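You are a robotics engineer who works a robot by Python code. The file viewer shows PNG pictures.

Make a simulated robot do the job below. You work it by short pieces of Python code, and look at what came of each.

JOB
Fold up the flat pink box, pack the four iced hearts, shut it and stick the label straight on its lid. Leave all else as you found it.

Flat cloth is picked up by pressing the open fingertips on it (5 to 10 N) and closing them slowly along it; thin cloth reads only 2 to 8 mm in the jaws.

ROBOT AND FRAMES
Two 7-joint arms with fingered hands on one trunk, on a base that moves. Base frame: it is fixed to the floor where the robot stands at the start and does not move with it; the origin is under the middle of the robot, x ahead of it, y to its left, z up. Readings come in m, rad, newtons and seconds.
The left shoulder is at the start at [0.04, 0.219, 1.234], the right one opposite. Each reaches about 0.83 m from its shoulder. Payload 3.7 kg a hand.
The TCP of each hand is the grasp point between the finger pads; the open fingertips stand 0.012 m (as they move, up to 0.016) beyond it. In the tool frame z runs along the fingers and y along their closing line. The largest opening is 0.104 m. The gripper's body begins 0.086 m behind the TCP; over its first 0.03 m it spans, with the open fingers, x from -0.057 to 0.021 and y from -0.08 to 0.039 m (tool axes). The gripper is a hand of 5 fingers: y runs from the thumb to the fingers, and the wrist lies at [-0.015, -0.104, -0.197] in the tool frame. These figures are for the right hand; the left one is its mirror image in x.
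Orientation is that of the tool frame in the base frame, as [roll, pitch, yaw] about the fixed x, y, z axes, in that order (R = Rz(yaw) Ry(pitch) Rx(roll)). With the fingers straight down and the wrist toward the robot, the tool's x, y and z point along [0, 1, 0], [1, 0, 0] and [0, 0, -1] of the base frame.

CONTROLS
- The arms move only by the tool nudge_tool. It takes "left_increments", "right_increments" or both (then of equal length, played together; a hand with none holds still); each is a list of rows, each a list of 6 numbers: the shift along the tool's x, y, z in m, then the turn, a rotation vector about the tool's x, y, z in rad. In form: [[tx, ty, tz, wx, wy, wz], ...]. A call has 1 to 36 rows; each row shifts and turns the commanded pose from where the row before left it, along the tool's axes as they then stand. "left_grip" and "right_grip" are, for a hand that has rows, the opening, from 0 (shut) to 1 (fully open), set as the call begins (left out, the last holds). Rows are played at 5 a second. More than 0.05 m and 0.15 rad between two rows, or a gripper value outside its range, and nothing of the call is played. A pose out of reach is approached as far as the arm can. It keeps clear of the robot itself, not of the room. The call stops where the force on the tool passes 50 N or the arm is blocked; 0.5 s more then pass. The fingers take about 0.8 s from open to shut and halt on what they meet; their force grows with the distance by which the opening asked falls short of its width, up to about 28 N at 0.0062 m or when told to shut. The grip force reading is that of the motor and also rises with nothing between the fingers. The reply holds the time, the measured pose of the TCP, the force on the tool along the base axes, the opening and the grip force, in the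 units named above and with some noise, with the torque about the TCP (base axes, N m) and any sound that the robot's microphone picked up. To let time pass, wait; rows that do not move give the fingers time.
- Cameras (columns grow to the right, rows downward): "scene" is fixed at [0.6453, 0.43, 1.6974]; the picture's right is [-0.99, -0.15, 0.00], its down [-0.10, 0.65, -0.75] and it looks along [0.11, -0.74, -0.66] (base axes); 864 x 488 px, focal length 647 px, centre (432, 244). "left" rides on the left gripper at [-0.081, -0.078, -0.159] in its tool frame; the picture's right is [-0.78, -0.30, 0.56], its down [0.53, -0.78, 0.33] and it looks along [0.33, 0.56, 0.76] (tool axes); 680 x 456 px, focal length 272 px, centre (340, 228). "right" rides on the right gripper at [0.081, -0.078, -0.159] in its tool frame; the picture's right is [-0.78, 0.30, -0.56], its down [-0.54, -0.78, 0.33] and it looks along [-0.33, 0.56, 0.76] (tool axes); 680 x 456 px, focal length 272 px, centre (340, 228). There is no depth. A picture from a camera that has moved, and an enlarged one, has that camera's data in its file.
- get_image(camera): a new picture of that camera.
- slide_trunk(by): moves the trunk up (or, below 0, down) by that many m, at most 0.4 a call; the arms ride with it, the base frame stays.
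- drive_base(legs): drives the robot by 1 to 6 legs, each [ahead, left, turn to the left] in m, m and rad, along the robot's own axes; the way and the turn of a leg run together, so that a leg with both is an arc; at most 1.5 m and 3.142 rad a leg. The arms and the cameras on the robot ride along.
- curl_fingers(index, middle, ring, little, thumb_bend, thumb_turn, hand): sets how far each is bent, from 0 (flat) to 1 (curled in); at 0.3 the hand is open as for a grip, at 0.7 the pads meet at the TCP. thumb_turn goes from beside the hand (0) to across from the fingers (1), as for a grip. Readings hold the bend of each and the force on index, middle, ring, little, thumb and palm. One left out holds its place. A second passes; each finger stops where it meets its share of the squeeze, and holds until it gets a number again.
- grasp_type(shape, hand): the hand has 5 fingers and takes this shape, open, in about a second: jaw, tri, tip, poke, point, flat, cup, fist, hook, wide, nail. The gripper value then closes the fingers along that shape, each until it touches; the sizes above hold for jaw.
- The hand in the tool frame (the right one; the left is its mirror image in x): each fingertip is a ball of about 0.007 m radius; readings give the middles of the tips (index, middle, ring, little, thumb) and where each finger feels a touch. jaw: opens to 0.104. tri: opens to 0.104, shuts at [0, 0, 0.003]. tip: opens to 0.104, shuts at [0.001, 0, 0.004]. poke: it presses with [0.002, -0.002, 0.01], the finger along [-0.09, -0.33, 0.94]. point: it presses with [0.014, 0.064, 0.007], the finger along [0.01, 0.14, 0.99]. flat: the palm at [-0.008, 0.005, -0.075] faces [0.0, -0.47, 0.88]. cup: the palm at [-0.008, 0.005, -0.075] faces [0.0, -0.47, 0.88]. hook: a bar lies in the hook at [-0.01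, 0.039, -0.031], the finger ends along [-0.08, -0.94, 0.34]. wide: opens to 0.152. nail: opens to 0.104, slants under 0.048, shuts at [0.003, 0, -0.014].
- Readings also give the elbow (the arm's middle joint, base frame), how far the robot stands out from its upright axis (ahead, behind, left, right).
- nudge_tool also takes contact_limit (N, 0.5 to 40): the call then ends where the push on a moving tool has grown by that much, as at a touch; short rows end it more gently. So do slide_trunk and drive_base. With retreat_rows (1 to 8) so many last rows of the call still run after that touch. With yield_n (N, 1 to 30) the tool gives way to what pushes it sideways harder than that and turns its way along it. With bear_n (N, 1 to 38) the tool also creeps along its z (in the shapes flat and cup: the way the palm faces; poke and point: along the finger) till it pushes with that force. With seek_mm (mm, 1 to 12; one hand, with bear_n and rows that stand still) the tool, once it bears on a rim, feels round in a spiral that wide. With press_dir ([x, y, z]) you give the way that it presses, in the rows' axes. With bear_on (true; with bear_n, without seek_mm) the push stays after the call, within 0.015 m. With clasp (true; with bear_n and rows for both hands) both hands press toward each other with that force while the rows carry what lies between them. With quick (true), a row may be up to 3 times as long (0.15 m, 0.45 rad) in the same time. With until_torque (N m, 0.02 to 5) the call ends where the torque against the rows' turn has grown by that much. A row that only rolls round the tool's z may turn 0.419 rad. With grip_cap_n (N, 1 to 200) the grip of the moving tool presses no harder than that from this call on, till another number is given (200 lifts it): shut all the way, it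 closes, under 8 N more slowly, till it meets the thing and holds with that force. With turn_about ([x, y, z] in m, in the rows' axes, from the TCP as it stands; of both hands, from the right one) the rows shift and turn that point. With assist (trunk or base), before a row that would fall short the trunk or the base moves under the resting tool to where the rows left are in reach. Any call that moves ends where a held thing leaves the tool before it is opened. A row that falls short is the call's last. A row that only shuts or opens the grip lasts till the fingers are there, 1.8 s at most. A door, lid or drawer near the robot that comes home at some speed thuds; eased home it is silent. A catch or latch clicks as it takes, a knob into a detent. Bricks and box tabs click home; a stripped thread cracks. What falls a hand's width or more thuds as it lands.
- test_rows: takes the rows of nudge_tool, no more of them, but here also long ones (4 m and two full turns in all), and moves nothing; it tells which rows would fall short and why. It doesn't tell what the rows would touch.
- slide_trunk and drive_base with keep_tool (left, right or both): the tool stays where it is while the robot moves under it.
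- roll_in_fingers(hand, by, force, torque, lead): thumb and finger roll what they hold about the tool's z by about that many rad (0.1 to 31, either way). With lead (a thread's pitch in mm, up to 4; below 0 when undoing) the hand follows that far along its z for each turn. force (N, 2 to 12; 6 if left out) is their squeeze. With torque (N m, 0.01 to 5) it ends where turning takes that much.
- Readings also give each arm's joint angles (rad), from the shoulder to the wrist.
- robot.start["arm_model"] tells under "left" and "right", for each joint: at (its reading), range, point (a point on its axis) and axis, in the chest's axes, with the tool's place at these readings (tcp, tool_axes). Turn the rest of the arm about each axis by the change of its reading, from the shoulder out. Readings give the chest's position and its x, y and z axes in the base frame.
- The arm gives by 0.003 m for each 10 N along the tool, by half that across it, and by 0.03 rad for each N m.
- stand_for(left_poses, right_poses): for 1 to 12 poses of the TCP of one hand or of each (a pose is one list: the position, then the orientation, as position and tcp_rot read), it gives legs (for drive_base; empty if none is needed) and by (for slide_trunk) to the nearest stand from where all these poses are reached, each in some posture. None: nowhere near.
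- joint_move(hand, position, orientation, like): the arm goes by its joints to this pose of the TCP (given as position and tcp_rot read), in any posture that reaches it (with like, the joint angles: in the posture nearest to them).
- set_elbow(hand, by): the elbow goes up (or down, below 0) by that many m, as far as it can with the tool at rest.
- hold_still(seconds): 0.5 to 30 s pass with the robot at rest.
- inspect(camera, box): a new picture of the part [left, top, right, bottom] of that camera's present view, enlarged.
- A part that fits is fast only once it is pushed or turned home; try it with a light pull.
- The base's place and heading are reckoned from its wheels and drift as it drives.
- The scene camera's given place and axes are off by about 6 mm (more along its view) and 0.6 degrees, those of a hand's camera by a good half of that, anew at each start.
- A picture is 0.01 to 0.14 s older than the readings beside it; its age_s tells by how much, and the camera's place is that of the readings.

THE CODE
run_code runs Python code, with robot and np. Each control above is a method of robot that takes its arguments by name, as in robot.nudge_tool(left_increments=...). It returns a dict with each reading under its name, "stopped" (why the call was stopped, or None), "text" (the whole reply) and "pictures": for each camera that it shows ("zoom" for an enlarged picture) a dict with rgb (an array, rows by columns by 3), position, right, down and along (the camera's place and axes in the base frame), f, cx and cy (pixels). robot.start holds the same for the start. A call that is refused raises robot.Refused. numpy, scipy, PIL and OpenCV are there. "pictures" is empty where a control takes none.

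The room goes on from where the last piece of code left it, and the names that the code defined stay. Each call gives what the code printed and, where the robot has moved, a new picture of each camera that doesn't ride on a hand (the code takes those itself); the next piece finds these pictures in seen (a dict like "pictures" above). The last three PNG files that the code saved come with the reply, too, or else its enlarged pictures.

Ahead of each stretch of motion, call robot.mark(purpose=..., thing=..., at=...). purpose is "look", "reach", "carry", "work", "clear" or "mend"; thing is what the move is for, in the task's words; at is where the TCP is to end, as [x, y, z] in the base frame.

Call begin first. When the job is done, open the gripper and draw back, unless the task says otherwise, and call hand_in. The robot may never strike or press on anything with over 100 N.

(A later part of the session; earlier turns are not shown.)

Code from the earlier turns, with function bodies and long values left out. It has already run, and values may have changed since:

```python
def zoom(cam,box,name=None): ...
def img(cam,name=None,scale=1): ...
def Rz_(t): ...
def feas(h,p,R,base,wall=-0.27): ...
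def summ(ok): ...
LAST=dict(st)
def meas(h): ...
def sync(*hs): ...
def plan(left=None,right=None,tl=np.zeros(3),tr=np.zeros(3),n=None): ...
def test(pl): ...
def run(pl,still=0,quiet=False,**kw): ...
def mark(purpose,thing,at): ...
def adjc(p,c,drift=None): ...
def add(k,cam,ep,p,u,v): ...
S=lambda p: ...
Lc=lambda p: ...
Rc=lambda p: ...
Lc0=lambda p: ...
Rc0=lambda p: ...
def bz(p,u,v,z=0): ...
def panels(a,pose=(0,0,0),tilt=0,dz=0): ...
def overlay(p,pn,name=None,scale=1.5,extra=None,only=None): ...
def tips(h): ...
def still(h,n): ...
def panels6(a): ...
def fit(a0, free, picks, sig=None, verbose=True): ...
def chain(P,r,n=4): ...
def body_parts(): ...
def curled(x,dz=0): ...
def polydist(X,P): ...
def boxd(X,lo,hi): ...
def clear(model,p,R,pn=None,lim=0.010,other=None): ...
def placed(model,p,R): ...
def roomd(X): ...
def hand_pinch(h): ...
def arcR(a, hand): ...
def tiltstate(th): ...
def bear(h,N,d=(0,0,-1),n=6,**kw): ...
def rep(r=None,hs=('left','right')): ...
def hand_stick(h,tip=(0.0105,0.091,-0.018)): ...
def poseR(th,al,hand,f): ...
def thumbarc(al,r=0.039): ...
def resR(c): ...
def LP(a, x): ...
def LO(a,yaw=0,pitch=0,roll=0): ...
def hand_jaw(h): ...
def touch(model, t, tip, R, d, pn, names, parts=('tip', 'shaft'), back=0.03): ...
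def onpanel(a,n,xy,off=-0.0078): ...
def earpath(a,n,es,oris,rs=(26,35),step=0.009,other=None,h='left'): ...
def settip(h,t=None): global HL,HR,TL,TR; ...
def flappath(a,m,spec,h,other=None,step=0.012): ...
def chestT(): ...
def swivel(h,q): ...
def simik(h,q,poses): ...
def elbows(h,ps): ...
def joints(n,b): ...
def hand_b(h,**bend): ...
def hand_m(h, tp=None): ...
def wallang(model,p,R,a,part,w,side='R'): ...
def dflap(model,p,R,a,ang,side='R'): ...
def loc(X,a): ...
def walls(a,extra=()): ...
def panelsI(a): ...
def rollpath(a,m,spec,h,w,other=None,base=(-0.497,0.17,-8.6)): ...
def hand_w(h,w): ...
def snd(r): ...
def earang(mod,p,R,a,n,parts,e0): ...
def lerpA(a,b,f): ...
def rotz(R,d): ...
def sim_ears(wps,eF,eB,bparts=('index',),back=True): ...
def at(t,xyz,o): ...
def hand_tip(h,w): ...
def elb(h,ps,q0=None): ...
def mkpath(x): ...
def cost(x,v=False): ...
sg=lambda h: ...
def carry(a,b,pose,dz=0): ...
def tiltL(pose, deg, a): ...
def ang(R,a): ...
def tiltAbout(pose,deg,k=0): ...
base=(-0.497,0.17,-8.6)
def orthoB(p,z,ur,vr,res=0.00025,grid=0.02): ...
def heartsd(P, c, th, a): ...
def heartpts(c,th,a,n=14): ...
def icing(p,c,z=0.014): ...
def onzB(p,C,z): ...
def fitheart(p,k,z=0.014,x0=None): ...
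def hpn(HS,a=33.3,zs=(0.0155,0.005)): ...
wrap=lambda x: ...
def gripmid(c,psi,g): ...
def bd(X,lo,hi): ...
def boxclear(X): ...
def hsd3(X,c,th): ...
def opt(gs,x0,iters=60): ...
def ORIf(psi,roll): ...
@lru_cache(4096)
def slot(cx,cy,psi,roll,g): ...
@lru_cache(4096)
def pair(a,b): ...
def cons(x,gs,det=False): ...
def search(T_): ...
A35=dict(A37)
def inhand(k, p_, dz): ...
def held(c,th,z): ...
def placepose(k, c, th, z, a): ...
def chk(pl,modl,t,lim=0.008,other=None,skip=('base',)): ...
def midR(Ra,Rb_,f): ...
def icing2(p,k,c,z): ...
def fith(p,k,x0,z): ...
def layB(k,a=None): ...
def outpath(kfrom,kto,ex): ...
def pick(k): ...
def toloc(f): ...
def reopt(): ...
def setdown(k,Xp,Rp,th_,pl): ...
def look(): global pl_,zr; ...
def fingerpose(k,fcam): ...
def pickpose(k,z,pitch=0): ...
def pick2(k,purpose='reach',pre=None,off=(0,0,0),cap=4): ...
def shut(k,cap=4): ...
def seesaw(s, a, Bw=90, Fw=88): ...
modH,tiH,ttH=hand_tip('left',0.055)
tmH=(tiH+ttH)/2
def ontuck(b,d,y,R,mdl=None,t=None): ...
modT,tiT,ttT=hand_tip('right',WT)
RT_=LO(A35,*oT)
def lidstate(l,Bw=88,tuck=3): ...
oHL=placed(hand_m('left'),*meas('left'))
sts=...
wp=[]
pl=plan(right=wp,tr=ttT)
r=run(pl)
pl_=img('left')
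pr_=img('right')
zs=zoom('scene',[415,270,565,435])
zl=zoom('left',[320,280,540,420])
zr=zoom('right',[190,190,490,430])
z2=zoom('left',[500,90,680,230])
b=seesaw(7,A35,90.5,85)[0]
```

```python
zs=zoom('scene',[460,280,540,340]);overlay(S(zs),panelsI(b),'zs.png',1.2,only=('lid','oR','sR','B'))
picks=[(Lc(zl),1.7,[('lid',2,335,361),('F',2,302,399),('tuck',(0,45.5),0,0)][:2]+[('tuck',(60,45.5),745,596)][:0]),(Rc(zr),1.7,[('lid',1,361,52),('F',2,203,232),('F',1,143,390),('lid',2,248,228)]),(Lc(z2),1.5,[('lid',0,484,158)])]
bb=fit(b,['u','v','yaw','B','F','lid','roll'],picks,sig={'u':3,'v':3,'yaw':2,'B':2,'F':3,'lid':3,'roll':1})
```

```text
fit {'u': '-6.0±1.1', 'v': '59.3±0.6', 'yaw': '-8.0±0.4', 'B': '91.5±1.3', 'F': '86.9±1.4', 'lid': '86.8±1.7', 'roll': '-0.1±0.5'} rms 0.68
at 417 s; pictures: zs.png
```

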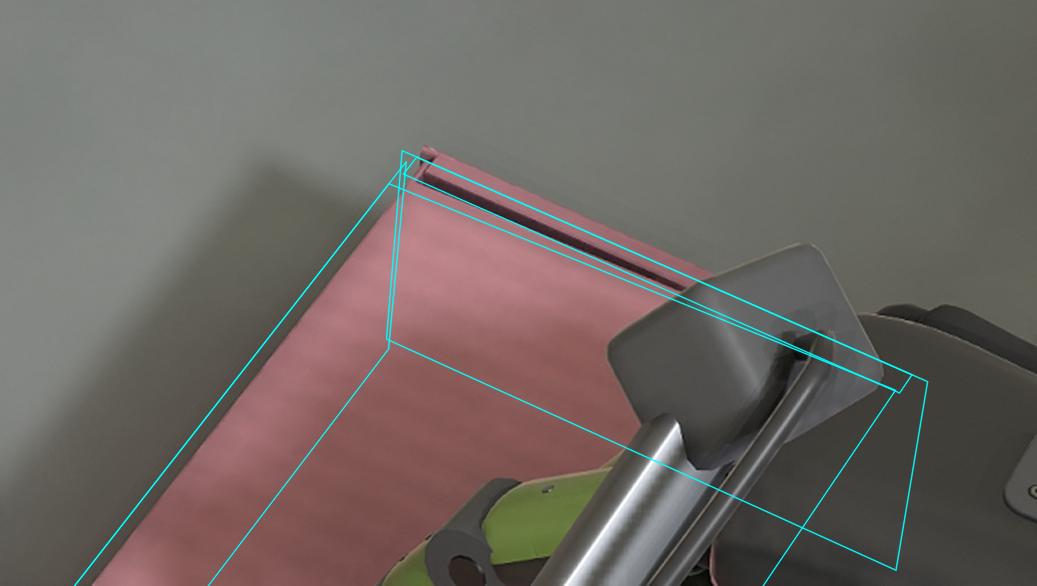

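```python
A38=dict(A35);A38.update(u=-6.0,v=59.3,yaw=-8.0)
print('thumb',loc(tips('right')[4],A38))
def tuckwp(spec,a,d=30,y=32):
    wp=[]
    for s,Bw,Fw,st in spec:
        b,phi,tau=seesaw(s,a,Bw,Fw);tp,pn=ontuck(b,d,y,RT_);wp.append((tp,RT_,st));print('s %.0f phi %.0f tau %.0f'%(s,phi,tau),loc(tp,a))
    return wp,b
wp,b=tuckwp([(6.5,90.5,87,0.004),(9,90,87.5,0.004),(14,89.5,88,0.004),(22,89,88,0.004),(30,88,88,0.004)],A38)
pl=plan(right=wp,tr=ttT)
mark('work','the tuck (push it over the front wall)',pl['right'][-1][0])
r=run(pl,contact_limit=5);print(LAST['left_finger forces'],LAST['left_contact_force'],loc(tips('right')[4],A38),r.get('heard'))
def look2(b):
    global zl,zr,zs
    zl=zoom('left',[300,100,680,420]);zr=zoom('right',[170,150,500,440]);zs=zoom('scene',[415,270,565,435])
    overlay(Lc(zl),panels6(b),'zl.png',1.7,only=('lid','tuck','F'));overlay(Rc(zr),panels6(b),'zr.png',1.7,only=('lid','tuck','F'));overlay(S(zs),panels6(b),'zs.png',1.3,only=('lid','tuck','F','oR'))
look2(b)
```

```text
thumb [-77.9  32.9  45. ]
s 6 phi 3 tau 57 [-75.6  32.   37. ]
s 9 phi 5 tau 68 [-71.1  32.   35.4]
s 14 phi 8 tau 79 [-67.1  32.   37.9]
s 22 phi 12 tau 85 [-64.3  32.   45. ]
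s 30 phi 17 tau 89 [-61.9  32.   52.8]
extra {'left_still pressing with': 14, 'left_touch': [[-0.0005, 0.0355, 0.0121], None, None, None, [-0.0007, -0.0368, 0.011]], 'right_touch': [None, None, None, None, [-0.0009, -0.041, 0.0107]]}
right tcp [-0.0339  0.0934  0.0761] err [-1.8  0.3  0.8] 0.006 F [-4.1  0.8  1.2] M [ 0.01  0.18 -0.01] w 0.0608 ff [0.0, 0.0, 0.1, 0.1, 3.5, 0.0]
    q [0.192, 0.284, -0.866, 1.983, -0.548, -1.023, 1.148] elbow [-0.429 -0.137  0.115] index [ 0.9 88.1 91.9] [0.0002, 0.0383, 0.0046]
[9.2, 0.1, 0.0, 0.0, 4.3, 0.0] [0.9, 1.7, 13.5] [-63.7  35.6  54.8] None
at 419 s; pictures: scene, zl.png, zr.png, zs.png
```

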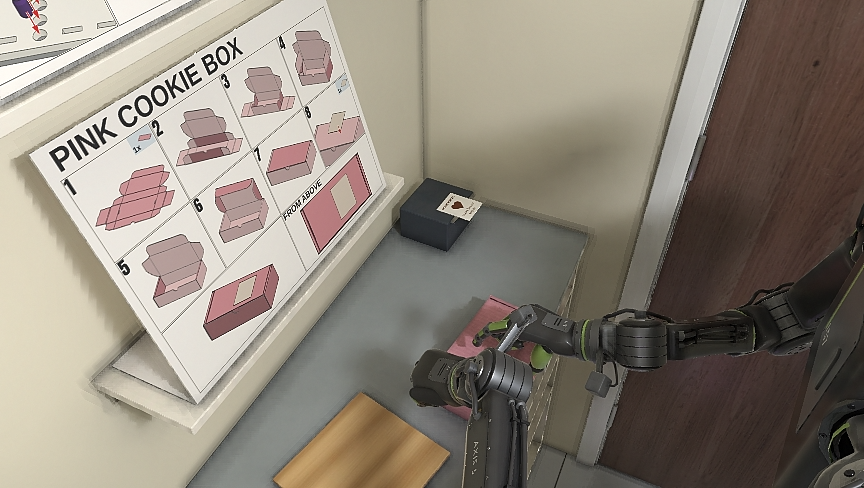

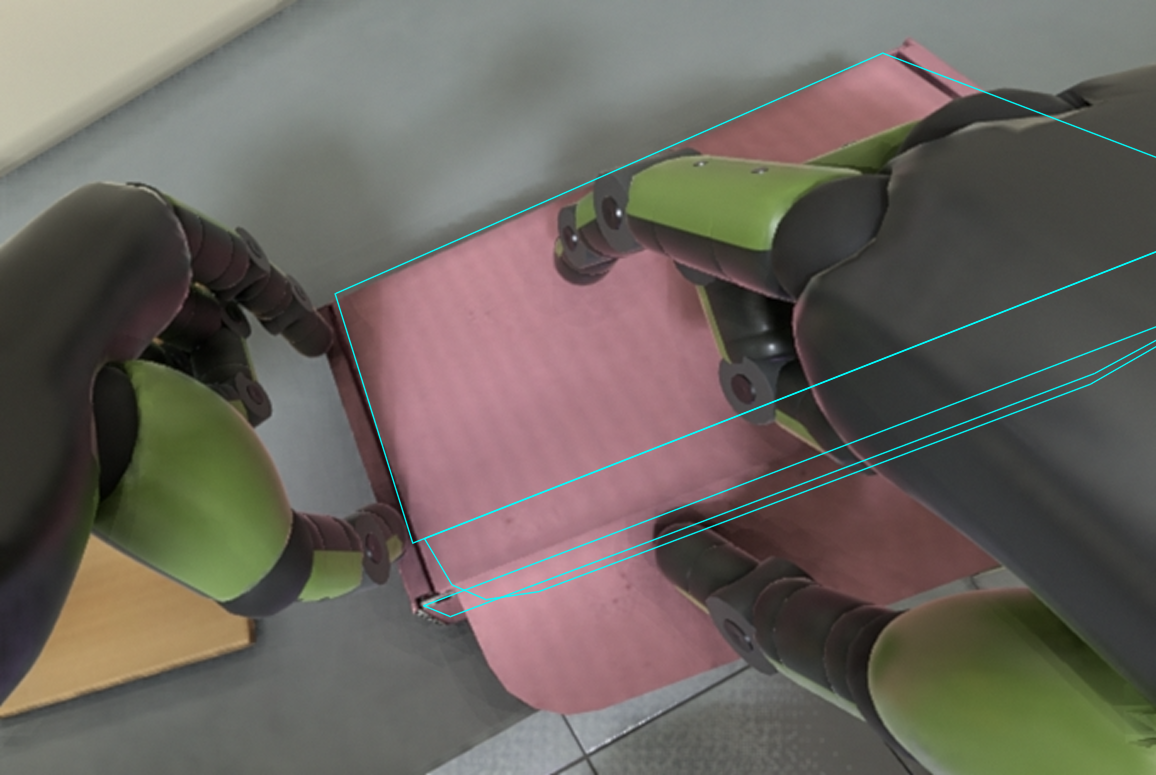

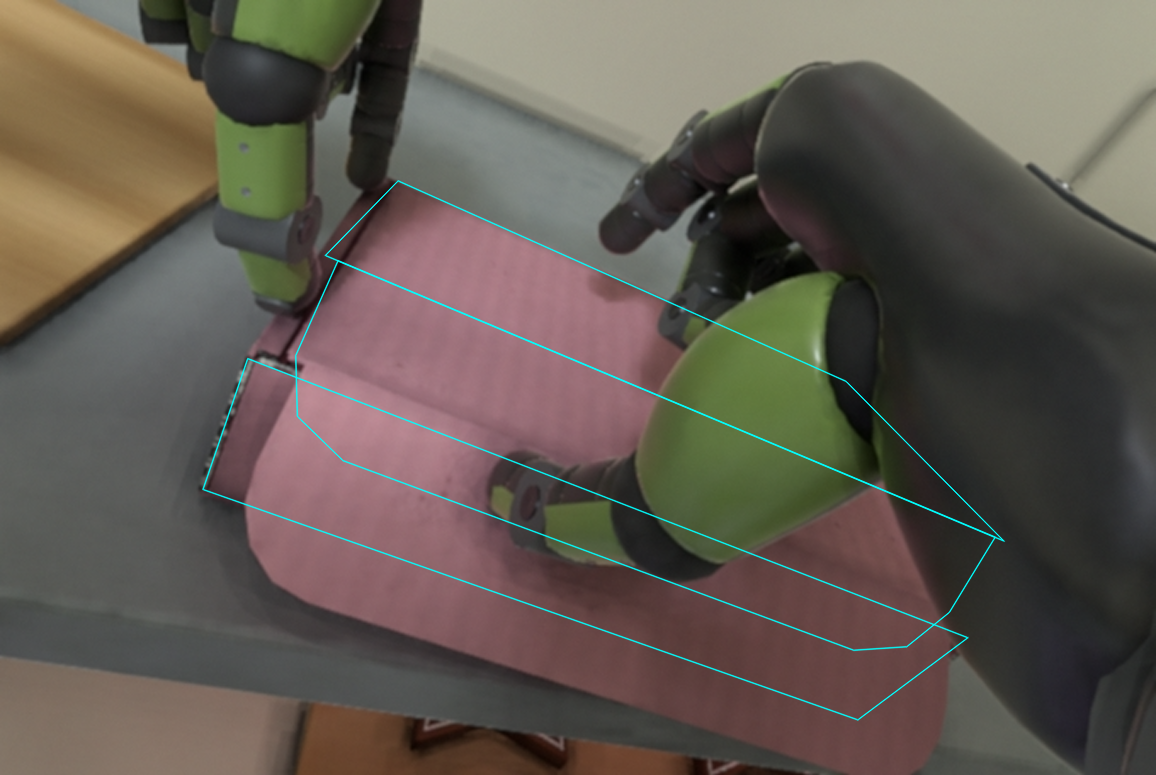

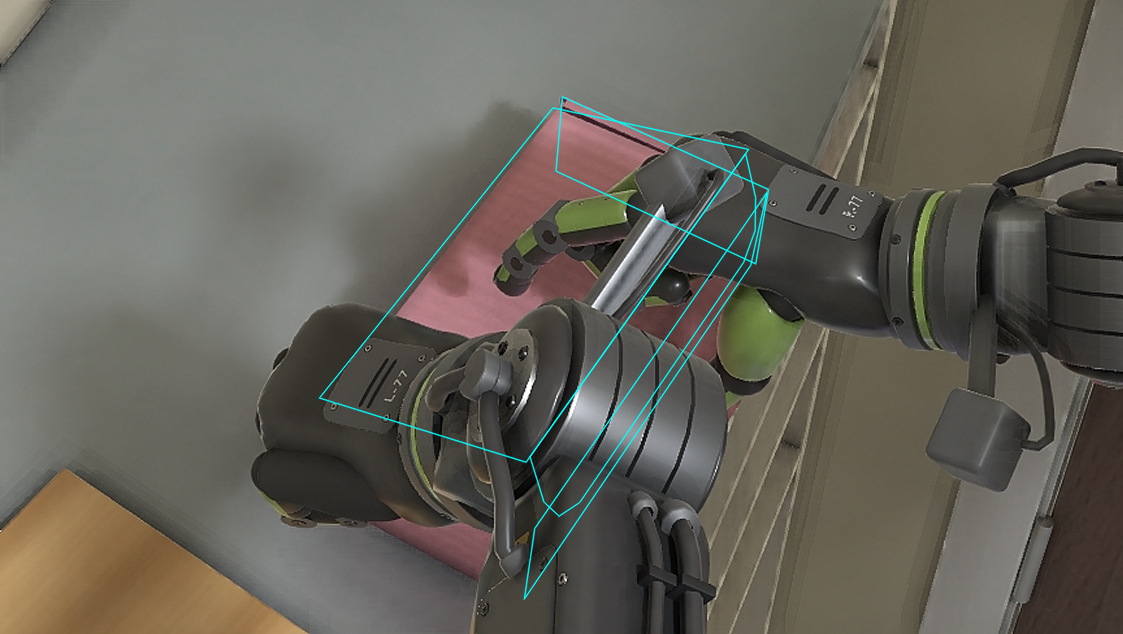

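```python
RT_=LO(A38,4,38,12)
def flatstate(th,a,Bw=91.5,Fw=90):
    b=dict(a);b.update(B=Bw,F=Fw,lid=180-Bw-1,tuck=th+1,dL=90,dR=90);return b
wp=[]
for th,d,st in ((45,24,0.006),(50,32,0.005),(62,33,0.004),(74,33,0.004),(83,33,0.003)):
    b=flatstate(th,A38);tp,pn=ontuck(b,d,32,RT_);wp.append((tp,RT_ if th>45 else LO(A38,4,35,12),st))
    print(th,loc(tp,A38),clear(modT,tp-RT_@ttT,RT_,{k:v for k,v in pn.items() if k in('lid','tuck','F')},0.015,oHL))
pl=plan(right=wp,tr=ttT);r=test(pl)
if 'every row' in r['text']:
    mark('mend','the tuck (fold it upright)',pl['right'][-1][0])
    r=run(pl,contact_limit=6);print(LAST['left_finger forces'],LAST['left_contact_force'],loc(tips('right')[4],A38),LAST['right_fingertips'][4],r.get('heard'))
    look2(b)
```

```text
45 [-74.8  32.   41.9] thumb-tuck:0
50 [-79.   32.   33.7] thumb-tuck:0
62 [-75.2  32.   27.3] thumb-tuck:1 index-lid:12
74 [-69.1  32.   22.5] thumb-tuck:0 index-lid:8 thumb-F:10 middle-lid:11 middle-tuck:11 middle-F:12 ring-lid:15 ring-tuck:15
83 [-64.4  32.   19.9] thumb-tuck:1 thumb-F:5 index-lid:5 middle-lid:7 middle-tuck:7 middle-F:8 ring-lid:11 ring-tuck:11 ring-F:12 thumb-table:13 little-lid:15 little-tuck:15
rows 11 TEST: every row is in reach
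right fingertips at the last pose, as now bent (base frame): [[0.66, -0.227, 0.888], [0.596, -0.214, 0.9], [0.583, -0.228, 0.901], [0.573, -0.236, 0.903], [0.608, -0.193, 0.843]]
extra {'left_still pressing with': 14, 'left_touch': [[-0.0013, 0.0358, 0.012], None, None, None, [-0.001, -0.037, 0.0113]], 'right_touch': [None, None, None, None, [0.0007, -0.0386, 0.0083]]}
right tcp [-0.0401  0.0934  0.0472] err [-3.   0.8  1.7] 0.004 F [-5.4 -0.9  4.3] M [0.03 0.24 0.1 ] w 0.0638 ff [0.0, 0.1, 0.1, 0.1, 6.6, 0.0]
    q [0.089, 0.265, -0.866, 1.883, -0.836, -0.88, 1.333] elbow [-0.46  -0.127  0.108] index [-7.4 87.2 66.7] [0.0002, 0.0383, 0.0046]
[9.0, 0.0, 0.0, 0.1, 4.3, 0.0] [1.5, 1.2, 13.6] [-69.8  33.4  19.5] [0.0008, -0.0418, 0.0035] None
at 422 s; pictures: scene, zl.png, zr.png, zs.png
```

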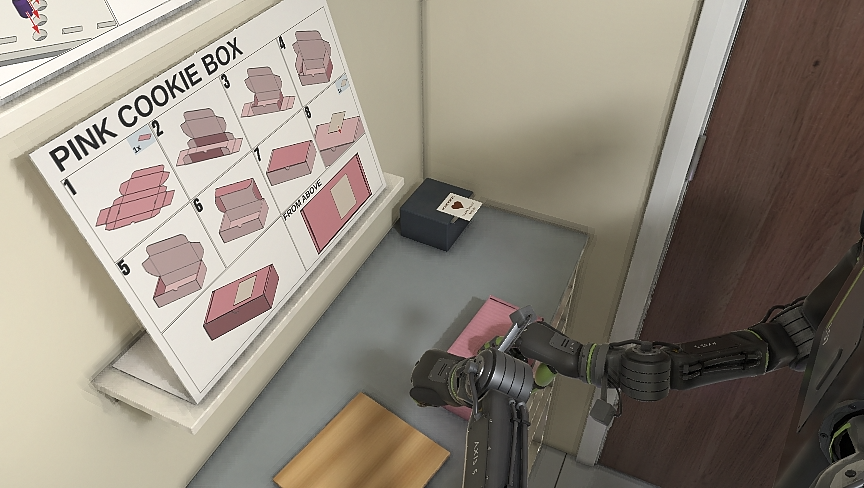

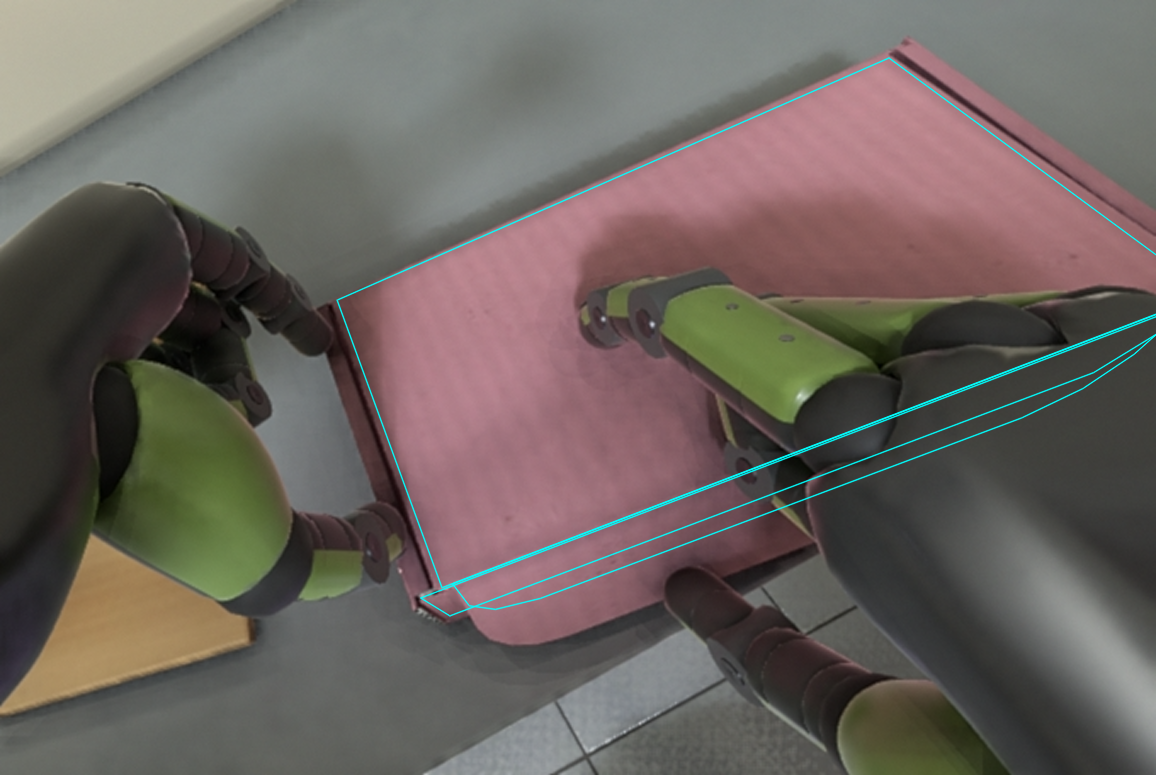

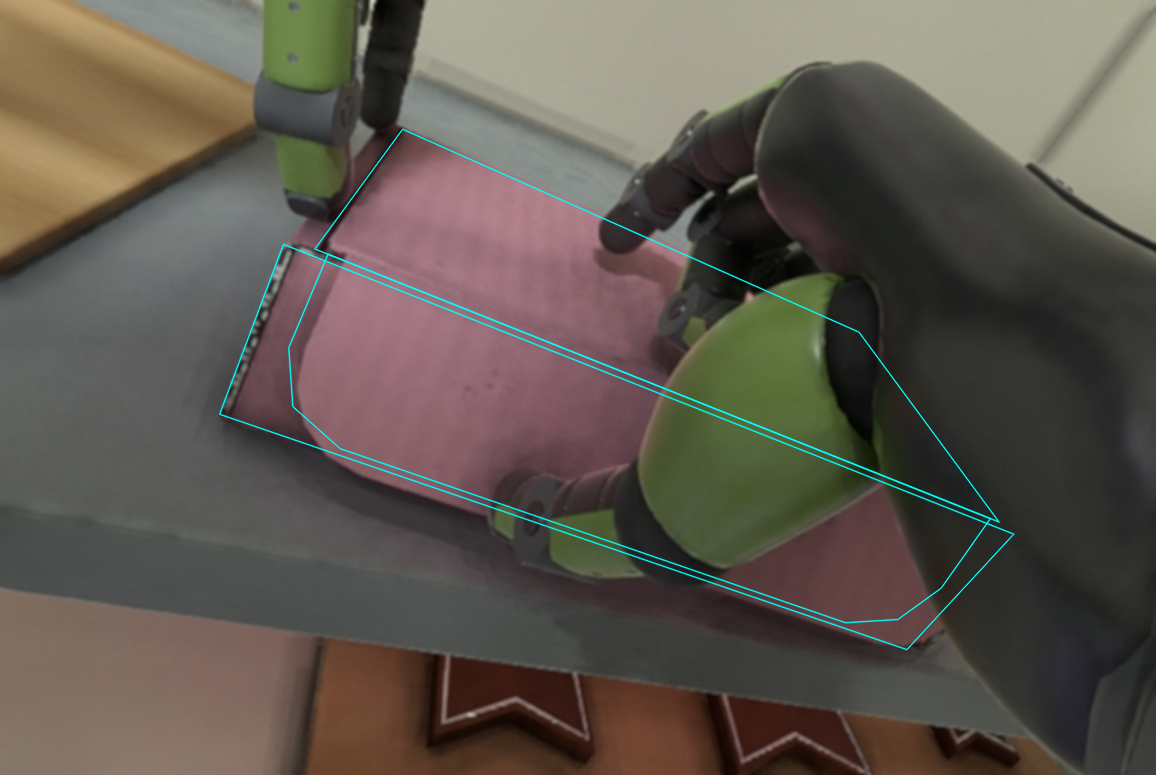

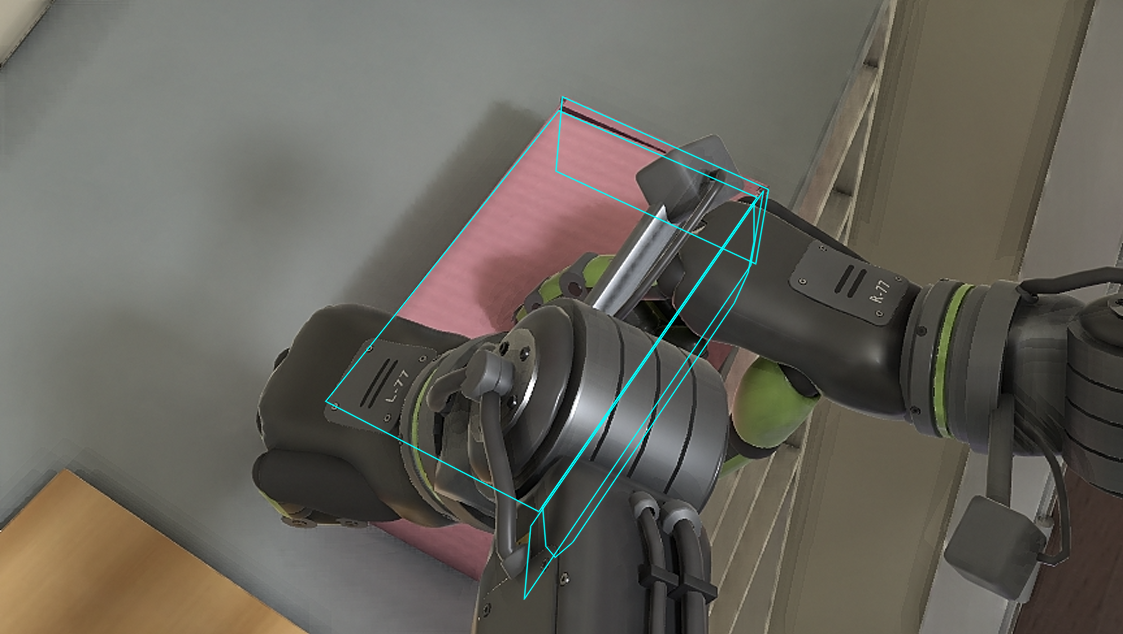

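```python
wp=[(LP(A38,(u,32,z)),RT_,0.003) for u,z in ((-65,25),(-63.5,33),(-62,42))]
pl=plan(right=wp,tr=ttT)
mark('work','the tuck (draw it up over the front wall)',pl['right'][-1][0])
r=run(pl);print(LAST['left_finger forces'],LAST['left_contact_force'],loc(tips('right')[4],A38),LAST['right_fingertips'][4],r.get('heard'))
b=seesaw(26,A38,90,87)[0];look2(b)
```

```text
extra {'left_still pressing with': 14, 'left_touch': [[-0.0013, 0.037, 0.0113], None, None, None, None], 'right_touch': [None, None, None, None, [-0.0022, -0.0397, 0.0124]]}
right tcp [-0.0356  0.0916  0.0688] err [-0.8 -0.6  1.2] 0.005 F [-2.6  0.   1.1] M [0.02 0.12 0.03] w 0.0608 ff [0.1, 0.0, 0.1, 0.1, 2.2, 0.0]
    q [0.119, 0.271, -0.869, 1.936, -0.78, -0.929, 1.279] elbow [-0.451 -0.129  0.108] index [-3.  85.5 88.4] [0.0002, 0.0383, 0.0046]
[13.5, 0.1, 0.0, 0.0, 0.0, 0.0] [0.3, 0.7, 13.0] [-61.4  33.3  44.2] [0.0023, -0.0371, 0.0035] None
at 424 s; pictures: scene, zl.png, zr.png, zs.png
```

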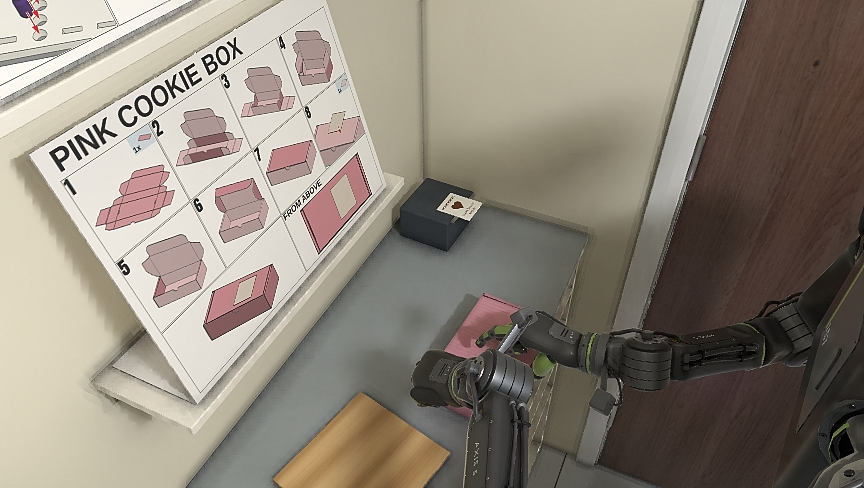

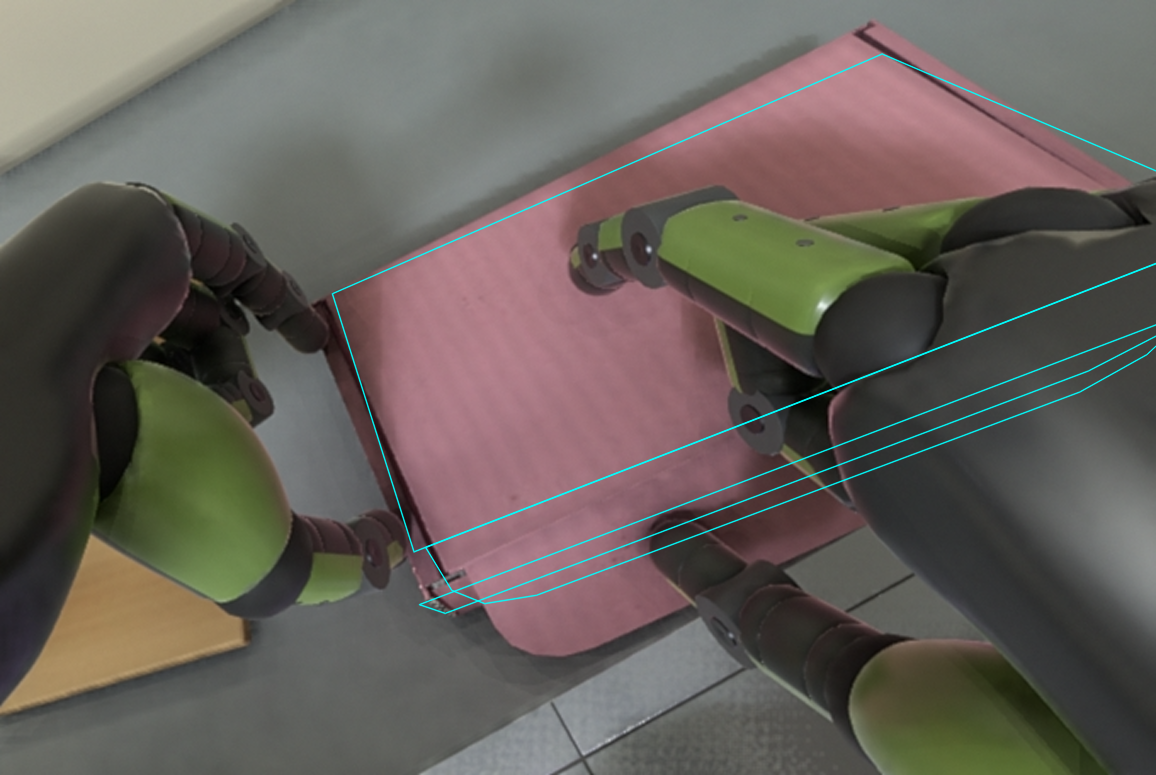

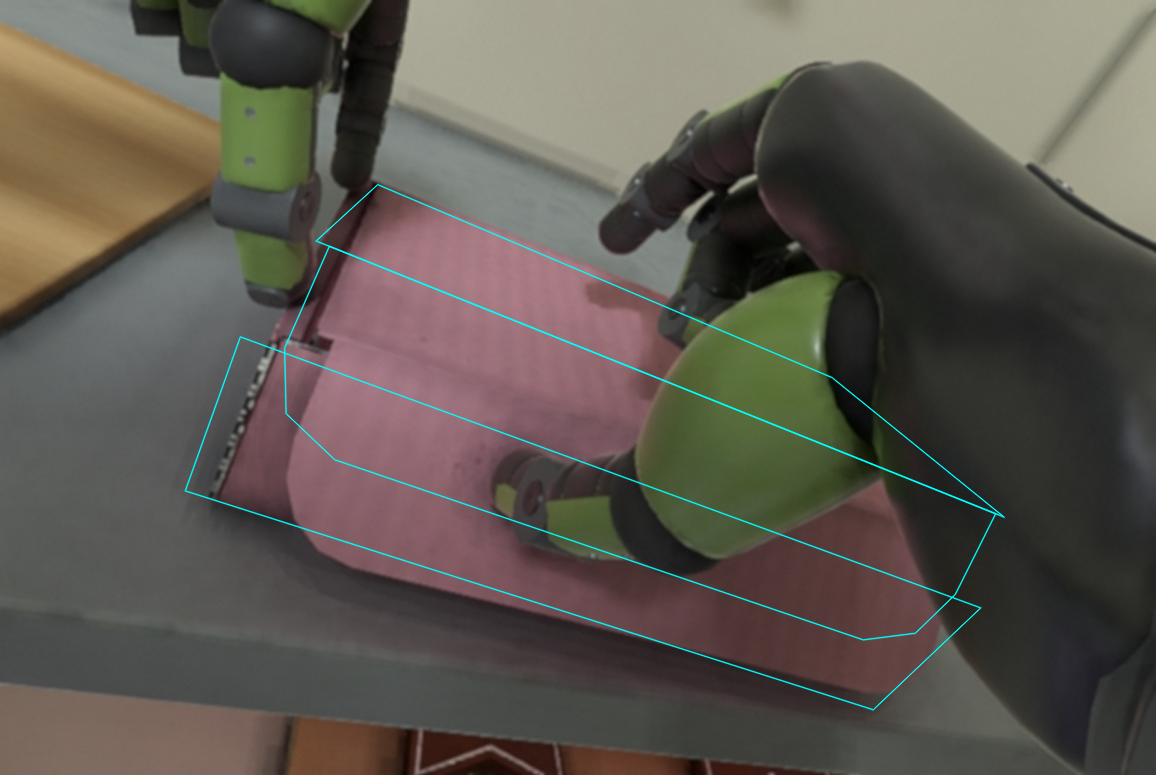

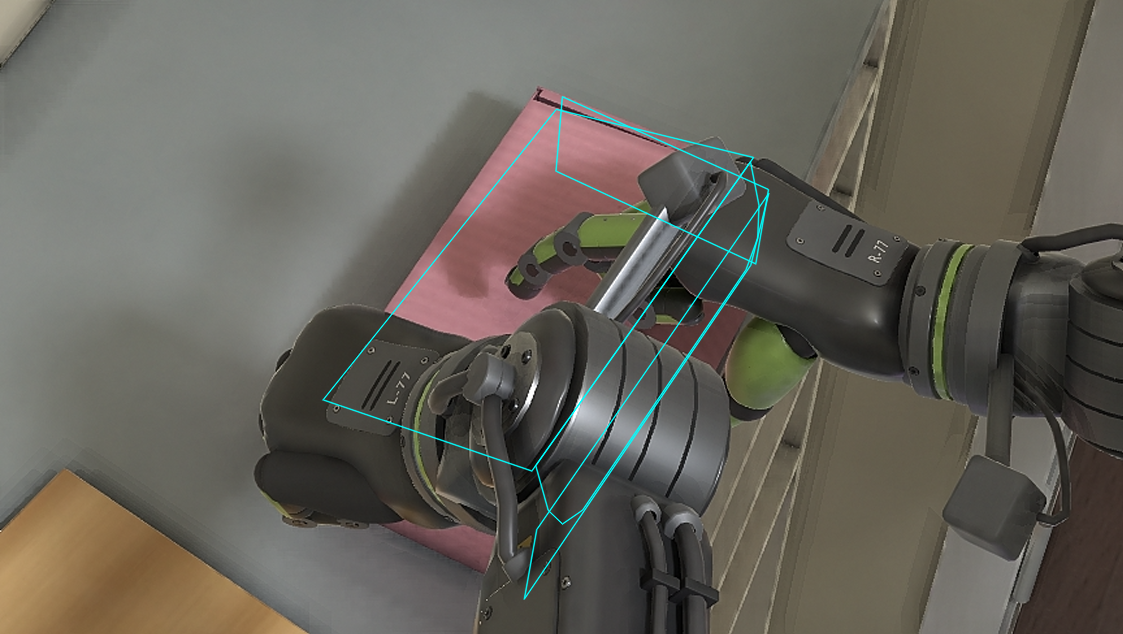

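```python
b=flatstate(55,A38);b['yaw']=-4;b['u']=0
A39=fit(b,['u','v','yaw','B','F','lid'],[(S(zs),1.3,[('oR',2,539,88)]),(Lc(zl),1.7,[('lid',0,857,34),('oR',2,877,22),('F',2,434,598)]),(Rc(zr),1.7,[('F',2,276,343),('F',1,210,497),('lid',1,381,190),('lid',2,317,334)])],sig={'B':2,'F':3,'lid':3})
print([loc(x,A39) for x in tips('left')[[0,4]]],loc(tips('right')[4],A39))
RT_=LO(A39,2,36,12)
wp=[(LP(A39,(u,y,z)),LO(A39,1,pt,10),st) for u,y,z,pt,st in ((-72,28,53,37,0.005),(-78,24,68,35,0.007),(-79,18,92,32,0.008),(-74,12,116,28,0.008),(-70,8,136,25,0.008))]
pl=plan(right=wp,tr=ttT);oHL=placed(hand_m('left'),*meas('left'))
print([clear(modT,p,R,None,0.03,oHL) for p,R in pl['right']]);r=test(pl)
```

```text
resid mm F 2 [ 1.7 -1.9]
fit {'u': '-0.6±0.8', 'v': '55.2±0.5', 'yaw': '-4.6±0.3', 'B': '90.6±1.1', 'F': '88.6±1.9', 'lid': '86.9±1.6'} rms 0.84
[array([ 37.8, 106. ,  58.2]), array([-32.4, 110.7,  58. ])] [-65.   40.5  44.2]
['', '', '', '', '', '', '', '', '', '', '', '', '', '', '', '']
rows 15 TEST: every row is in reach
right fingertips at the last pose, as now bent (base frame): [[0.656, -0.254, 0.989], [0.596, -0.245, 1.016], [0.584, -0.259, 1.019], [0.575, -0.269, 1.022], [0.595, -0.222, 0.959]]
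at 424 s; pictures: scene
```

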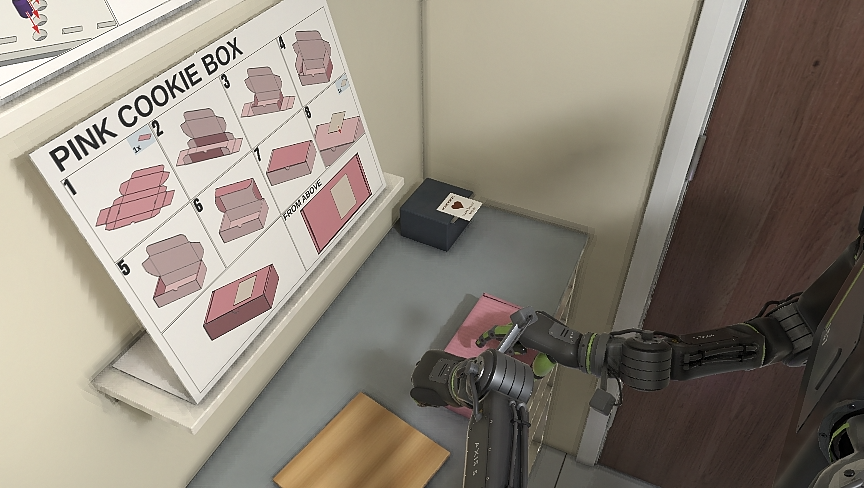

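```python
wp=[(LP(A39,(u,y,z)),LO(A39,1,pt,10),st) for u,y,z,pt,st in ((-72,37,53,37,0.005),(-78,30,68,35,0.007),(-79,20,92,32,0.008))]
pl=plan(right=wp,tr=ttT)
mark('mend','the lid (let it rise again)',pl['right'][-1][0])
r=run(pl);print(LAST['left_finger forces'],loc(tips('right')[4],A39),r.get('heard'))
b=dict(A39);b.update(B=90,lid=65,tuck=40,F=85);look2(b)
```

```text
extra {'left_still pressing with': 14, 'left_touch': [[0.0001, 0.0373, 0.0112], None, None, None, None]}
right tcp [-0.0483  0.0757  0.1162] err [-1.3  0.2  1.5] 0.010 F [-0.3 -0.1  0.1] M [0.02 0.02 0.  ] w 0.0642 ff [0.0, 0.0, 0.1, 0.1, 0.3, 0.0]
    q [0.201, 0.321, -0.846, 2.136, -0.499, -1.145, 1.045] elbow [-0.429 -0.148  0.115] index [-13.8  70.8 132.7] [0.0002, 0.0383, 0.0046]
[13.2, 0.0, 0.1, 0.0, 0.0, 0.0] [-79.3  20.4  93.8] None
at 427 s; pictures: scene, zl.png, zr.png, zs.png
```

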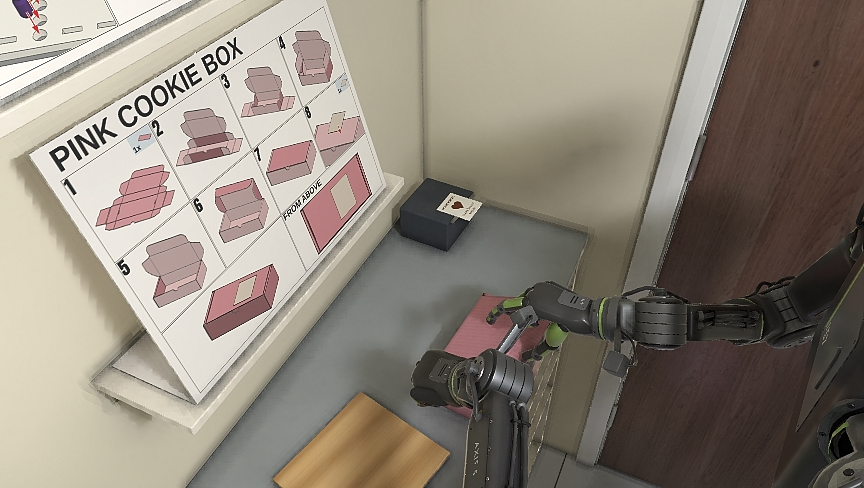

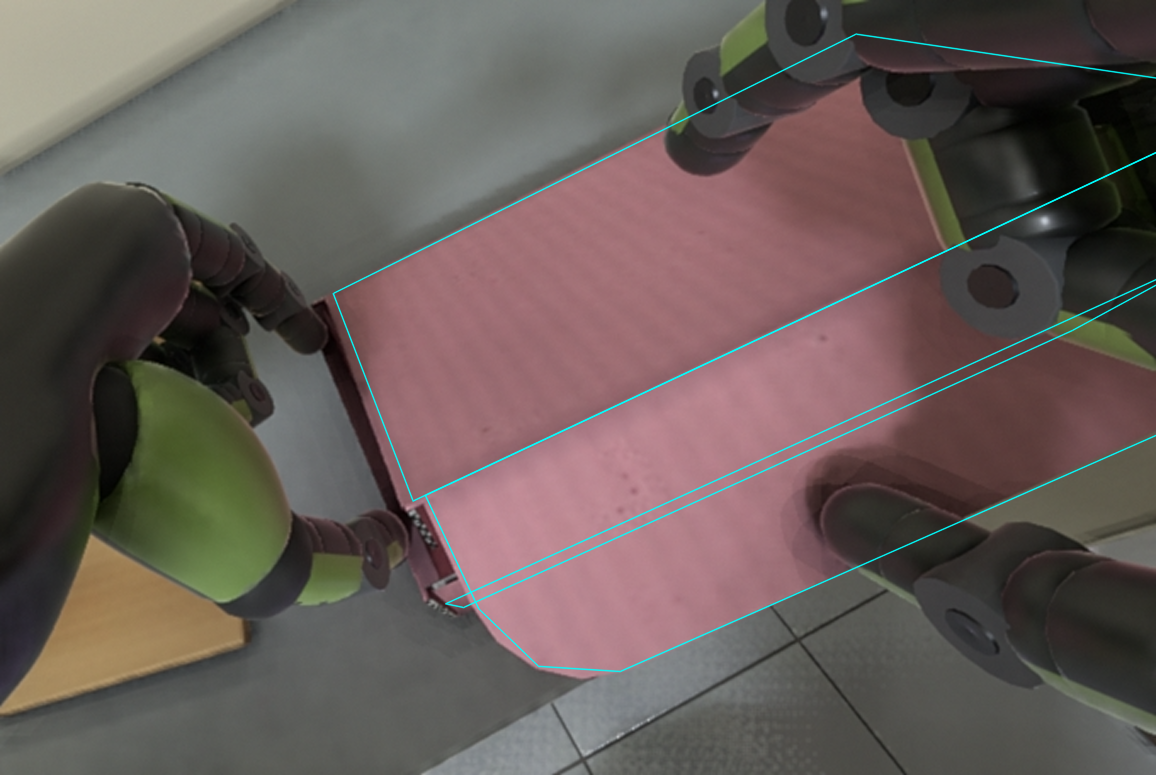

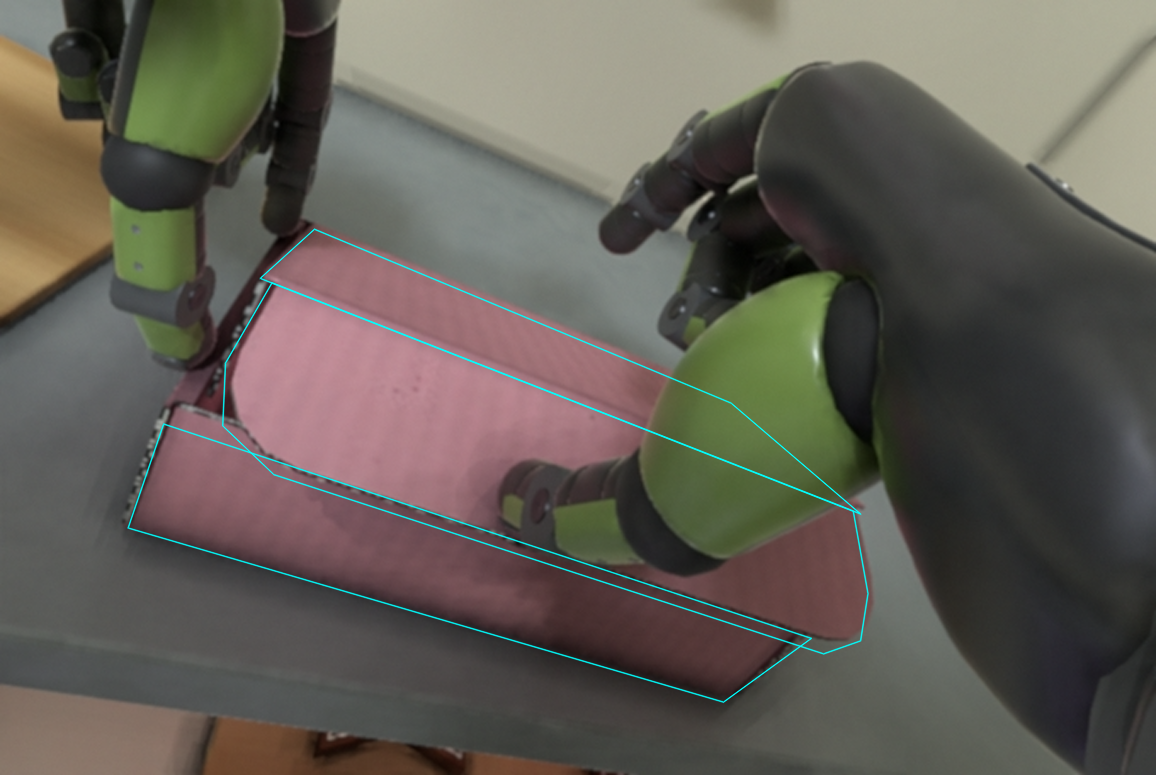

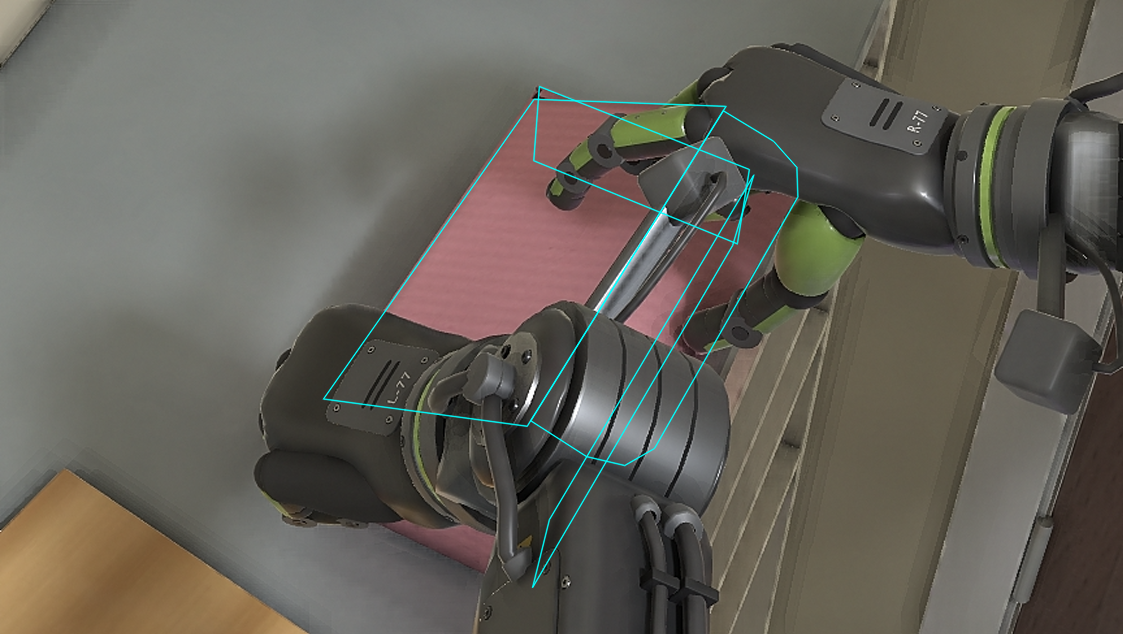

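```python
A39.update(B=90,F=89)
def chainst(phi,tau,a,Bw=90,Fw=89): b=dict(a);b.update(B=Bw,F=Fw,lid=180-Bw-phi,tuck=tau,dL=90,dR=90);return b
sync('left')
oB=(-90,0,-6);RB=LO(A39,*oB)
Lw=[(LP(A39,(6,118,78)),LO(A39,-6,0,-17),0.012),(LP(A39,(60,125,85)),LO(A39,-42,0,-12),0.03),(LP(A39,(88,70,72)),LO(A39,-80,0,-8),0.03),(LP(A39,(82,18,48)),RB,0.03),(LP(A39,(72,13,34)),RB,0.012)]
Rw=[(LP(A39,(u,y,z)),LO(A39,0,pt,8),st) for u,y,z,pt,st in ((-75,12,114,28,0.005),(-72,6,132,24,0.005),(-86,2,136,22,0.005))]
pl=plan(left=Lw,right=Rw,tl=tmH,tr=ttT)
P2=[{k:v for k,v in panelsI(chainst(ph,36,A39)).items() if k in('lid','tuck','B','oL','sL','dL')} for ph in (28,44)]
for (pL,RL),(pR,RR) in zip(pl['left'],pl['right']):
    print(loc(pL+RL@tmH,A39),[clear(modH,pL,RL,P,0.010) for P in P2],clear(modH,pL,RL,None,0.035,placed(modT,pR,RR)).replace('-table','T'))
q,E,Wr=elb('left',pl['left']);print(np.round(q,2)[::4]);r=test(pl)
# later thumb path, clearance from the backstop hand
oB_=placed(modH,LP(A39,(64,13,34))-RB@tmH,RB);RT_=LO(A39,0,22,8)
def edgept(b,beta):
    T_=loc((panels6(b)['_']['tuck']@np.array([0,0.0455,0,1]))[:3],b);be=np.radians(beta);return np.array([T_[0]-7.5*np.cos(be),0,T_[2]+7.5*np.sin(be)]),T_
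for ph,ta,be in ((41,37,30),(40,60,30),(38,85,30),(35,102,24),(30,105,15),(24,104,10)):
    b=chainst(ph,ta,A39);c,T_=edgept(b,be);p=LP(A39,c)-RT_@ttT
    print(ph,ta,T_,np.round(c,1),clear(modT,p,RT_,{k:v for k,v in panelsI(b).items() if k in('lid','tuck','F')},0.02,oB_),summ(feas('right',p,RT_,base)))
```

```text
[  2.1 108.5  57.7] ['index-oL:-2 index-sL:-2 thumb-oL:-1 thumb-sL:-1 index-dL:2 index-lid:2 thumb-dL:5 index-B:8', 'index-oL:-2 index-sL:-2 thumb-oL:-1 thumb-sL:-1 index-dL:2 index-lid:2 thumb-dL:8 index-B:8'] 
[  4.1 113.3  67.9] ['index-dL:8 index-lid:8 index-oL:9 index-sL:9', 'index-dL:6 index-lid:6 index-oL:9 index-sL:9'] 
[  6.2 118.   78. ] ['', ''] 
[ 16.8 119.4  79.4] ['', ''] 
[ 27.4 120.8  80.8] ['', ''] 
[ 38.  122.1  82.1] ['', ''] 
[ 48.6 123.5  83.5] ['', ''] 
[ 59.2 124.9  84.9] ['', ''] 
[ 64.8 115.5  82.8] ['', ''] 
[ 70.  105.3  80.3] ['', ''] 
[75.3 95.  77.9] ['', ''] wrist-ledge:24
[80.5 84.7 75.5] ['wrist-ledge:8', 'wrist-ledge:8'] wrist-ledge:8
[85.7 74.5 73.1] ['wrist-ledge:-7', 'wrist-ledge:-7'] wrist-ledge:-7
[86.3 55.4 65.2] ['wrist-ledge:-11', 'wrist-ledge:-11'] wrist-ledge:-11
[83.3 29.4 53.3] ['wrist-ledge:-6', 'wrist-ledge:-6'] wrist-ledge:-6
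[78.4 16.2 43. ] ['wrist-ledge:4', 'wrist-ledge:4'] wrist-ledge:4 indexT:35
[72. 13. 34.] ['', ''] wrist-ledge:15 indexT:26 thumbT:26
[[ 0.88  0.63 -1.26  1.83  0.49 -1.08  1.36]
 [ 1.03  0.67 -1.3   1.69  0.87 -0.9   0.87]
 [ 1.16  0.54 -1.34  1.29  1.49 -0.86 -0.1 ]
 [ 1.21  0.21 -1.26  0.72  1.77 -1.13 -0.92]
 [ 1.24 -0.18 -1.23  0.1   1.83 -1.21 -1.4 ]]
rows 16 TEST: left hand would fall short: row 14, 15 (row 14: joint 4 at its end (1 is at the shoulder); short by 0.004 m and 0.017 rad; the last pose is in reach with the trunk moved by -0.05 m; with assist the robot looks for a place from which the rows are in reach)
left fingertips at the last pose, as now bent (base frame): [[0.713, -0.302, 0.843], [0.741, -0.271, 0.892], [0.758, -0.275, 0.899], [0.77, -0.278, 0.904], [0.738, -0.236, 0.844]]
right fingertips at the last pose, as now bent (base frame): [[0.641, -0.253, 0.986], [0.582, -0.244, 1.016], [0.57, -0.258, 1.02], [0.562, -0.267, 1.024], [0.576, -0.224, 0.958]]
41 37 [-70.   -0.  118.2] [-76.5   0.  122. ] thumb-tuck:-2 [  10, 125] 0.34       -          
40 60 [-68.5   0.   98.1] [-75.    0.  101.8] thumb-tuck:-2 index-lid:17 index-tuck:19 [  10, 125] 0.37       -          
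38 85 [-58.9  -0.   77.7] [-65.4   0.   81.4] thumb-tuck:-2 middle-lid:10 middle-tuck:10 index-lid:10 ring-lid:13 ring-tuck:13 [  10, 125] 0.44       -          
35 102 [-48.8  -0.   64.9] [-55.7   0.   68. ] middle-lid:-4 middle-tuck:-4 thumb-tuck:-2 ring-lid:2 ring-tuck:2 little-lid:8 little-tuck:8 index-lid:8 thumb-F:9 [  10, 125] 0.50       -          
30 105 [-47.4   0.   55.5] [-54.6   0.   57.4] middle-lid:-6 middle-tuck:-6 ring-lid:-2 ring-tuck:-2 thumb-F:-2 thumb-tuck:-1 little-lid:3 little-tuck:3 index-lid:4 [  10, 125] 0.53       -          
24 104 [-48.3  -0.   45.4] [-55.7   0.   46.7] middle-lid:-6 ring-lid:-4 ring-tuck:-4 thumb-F:-4 middle-tuck:-3 index-lid:-1 thumb-tuck:-1 little-lid:1 little-tuck:1 thumb-lid:17 [  10, 125] 0.55       -
at 427 s; pictures: scene
```

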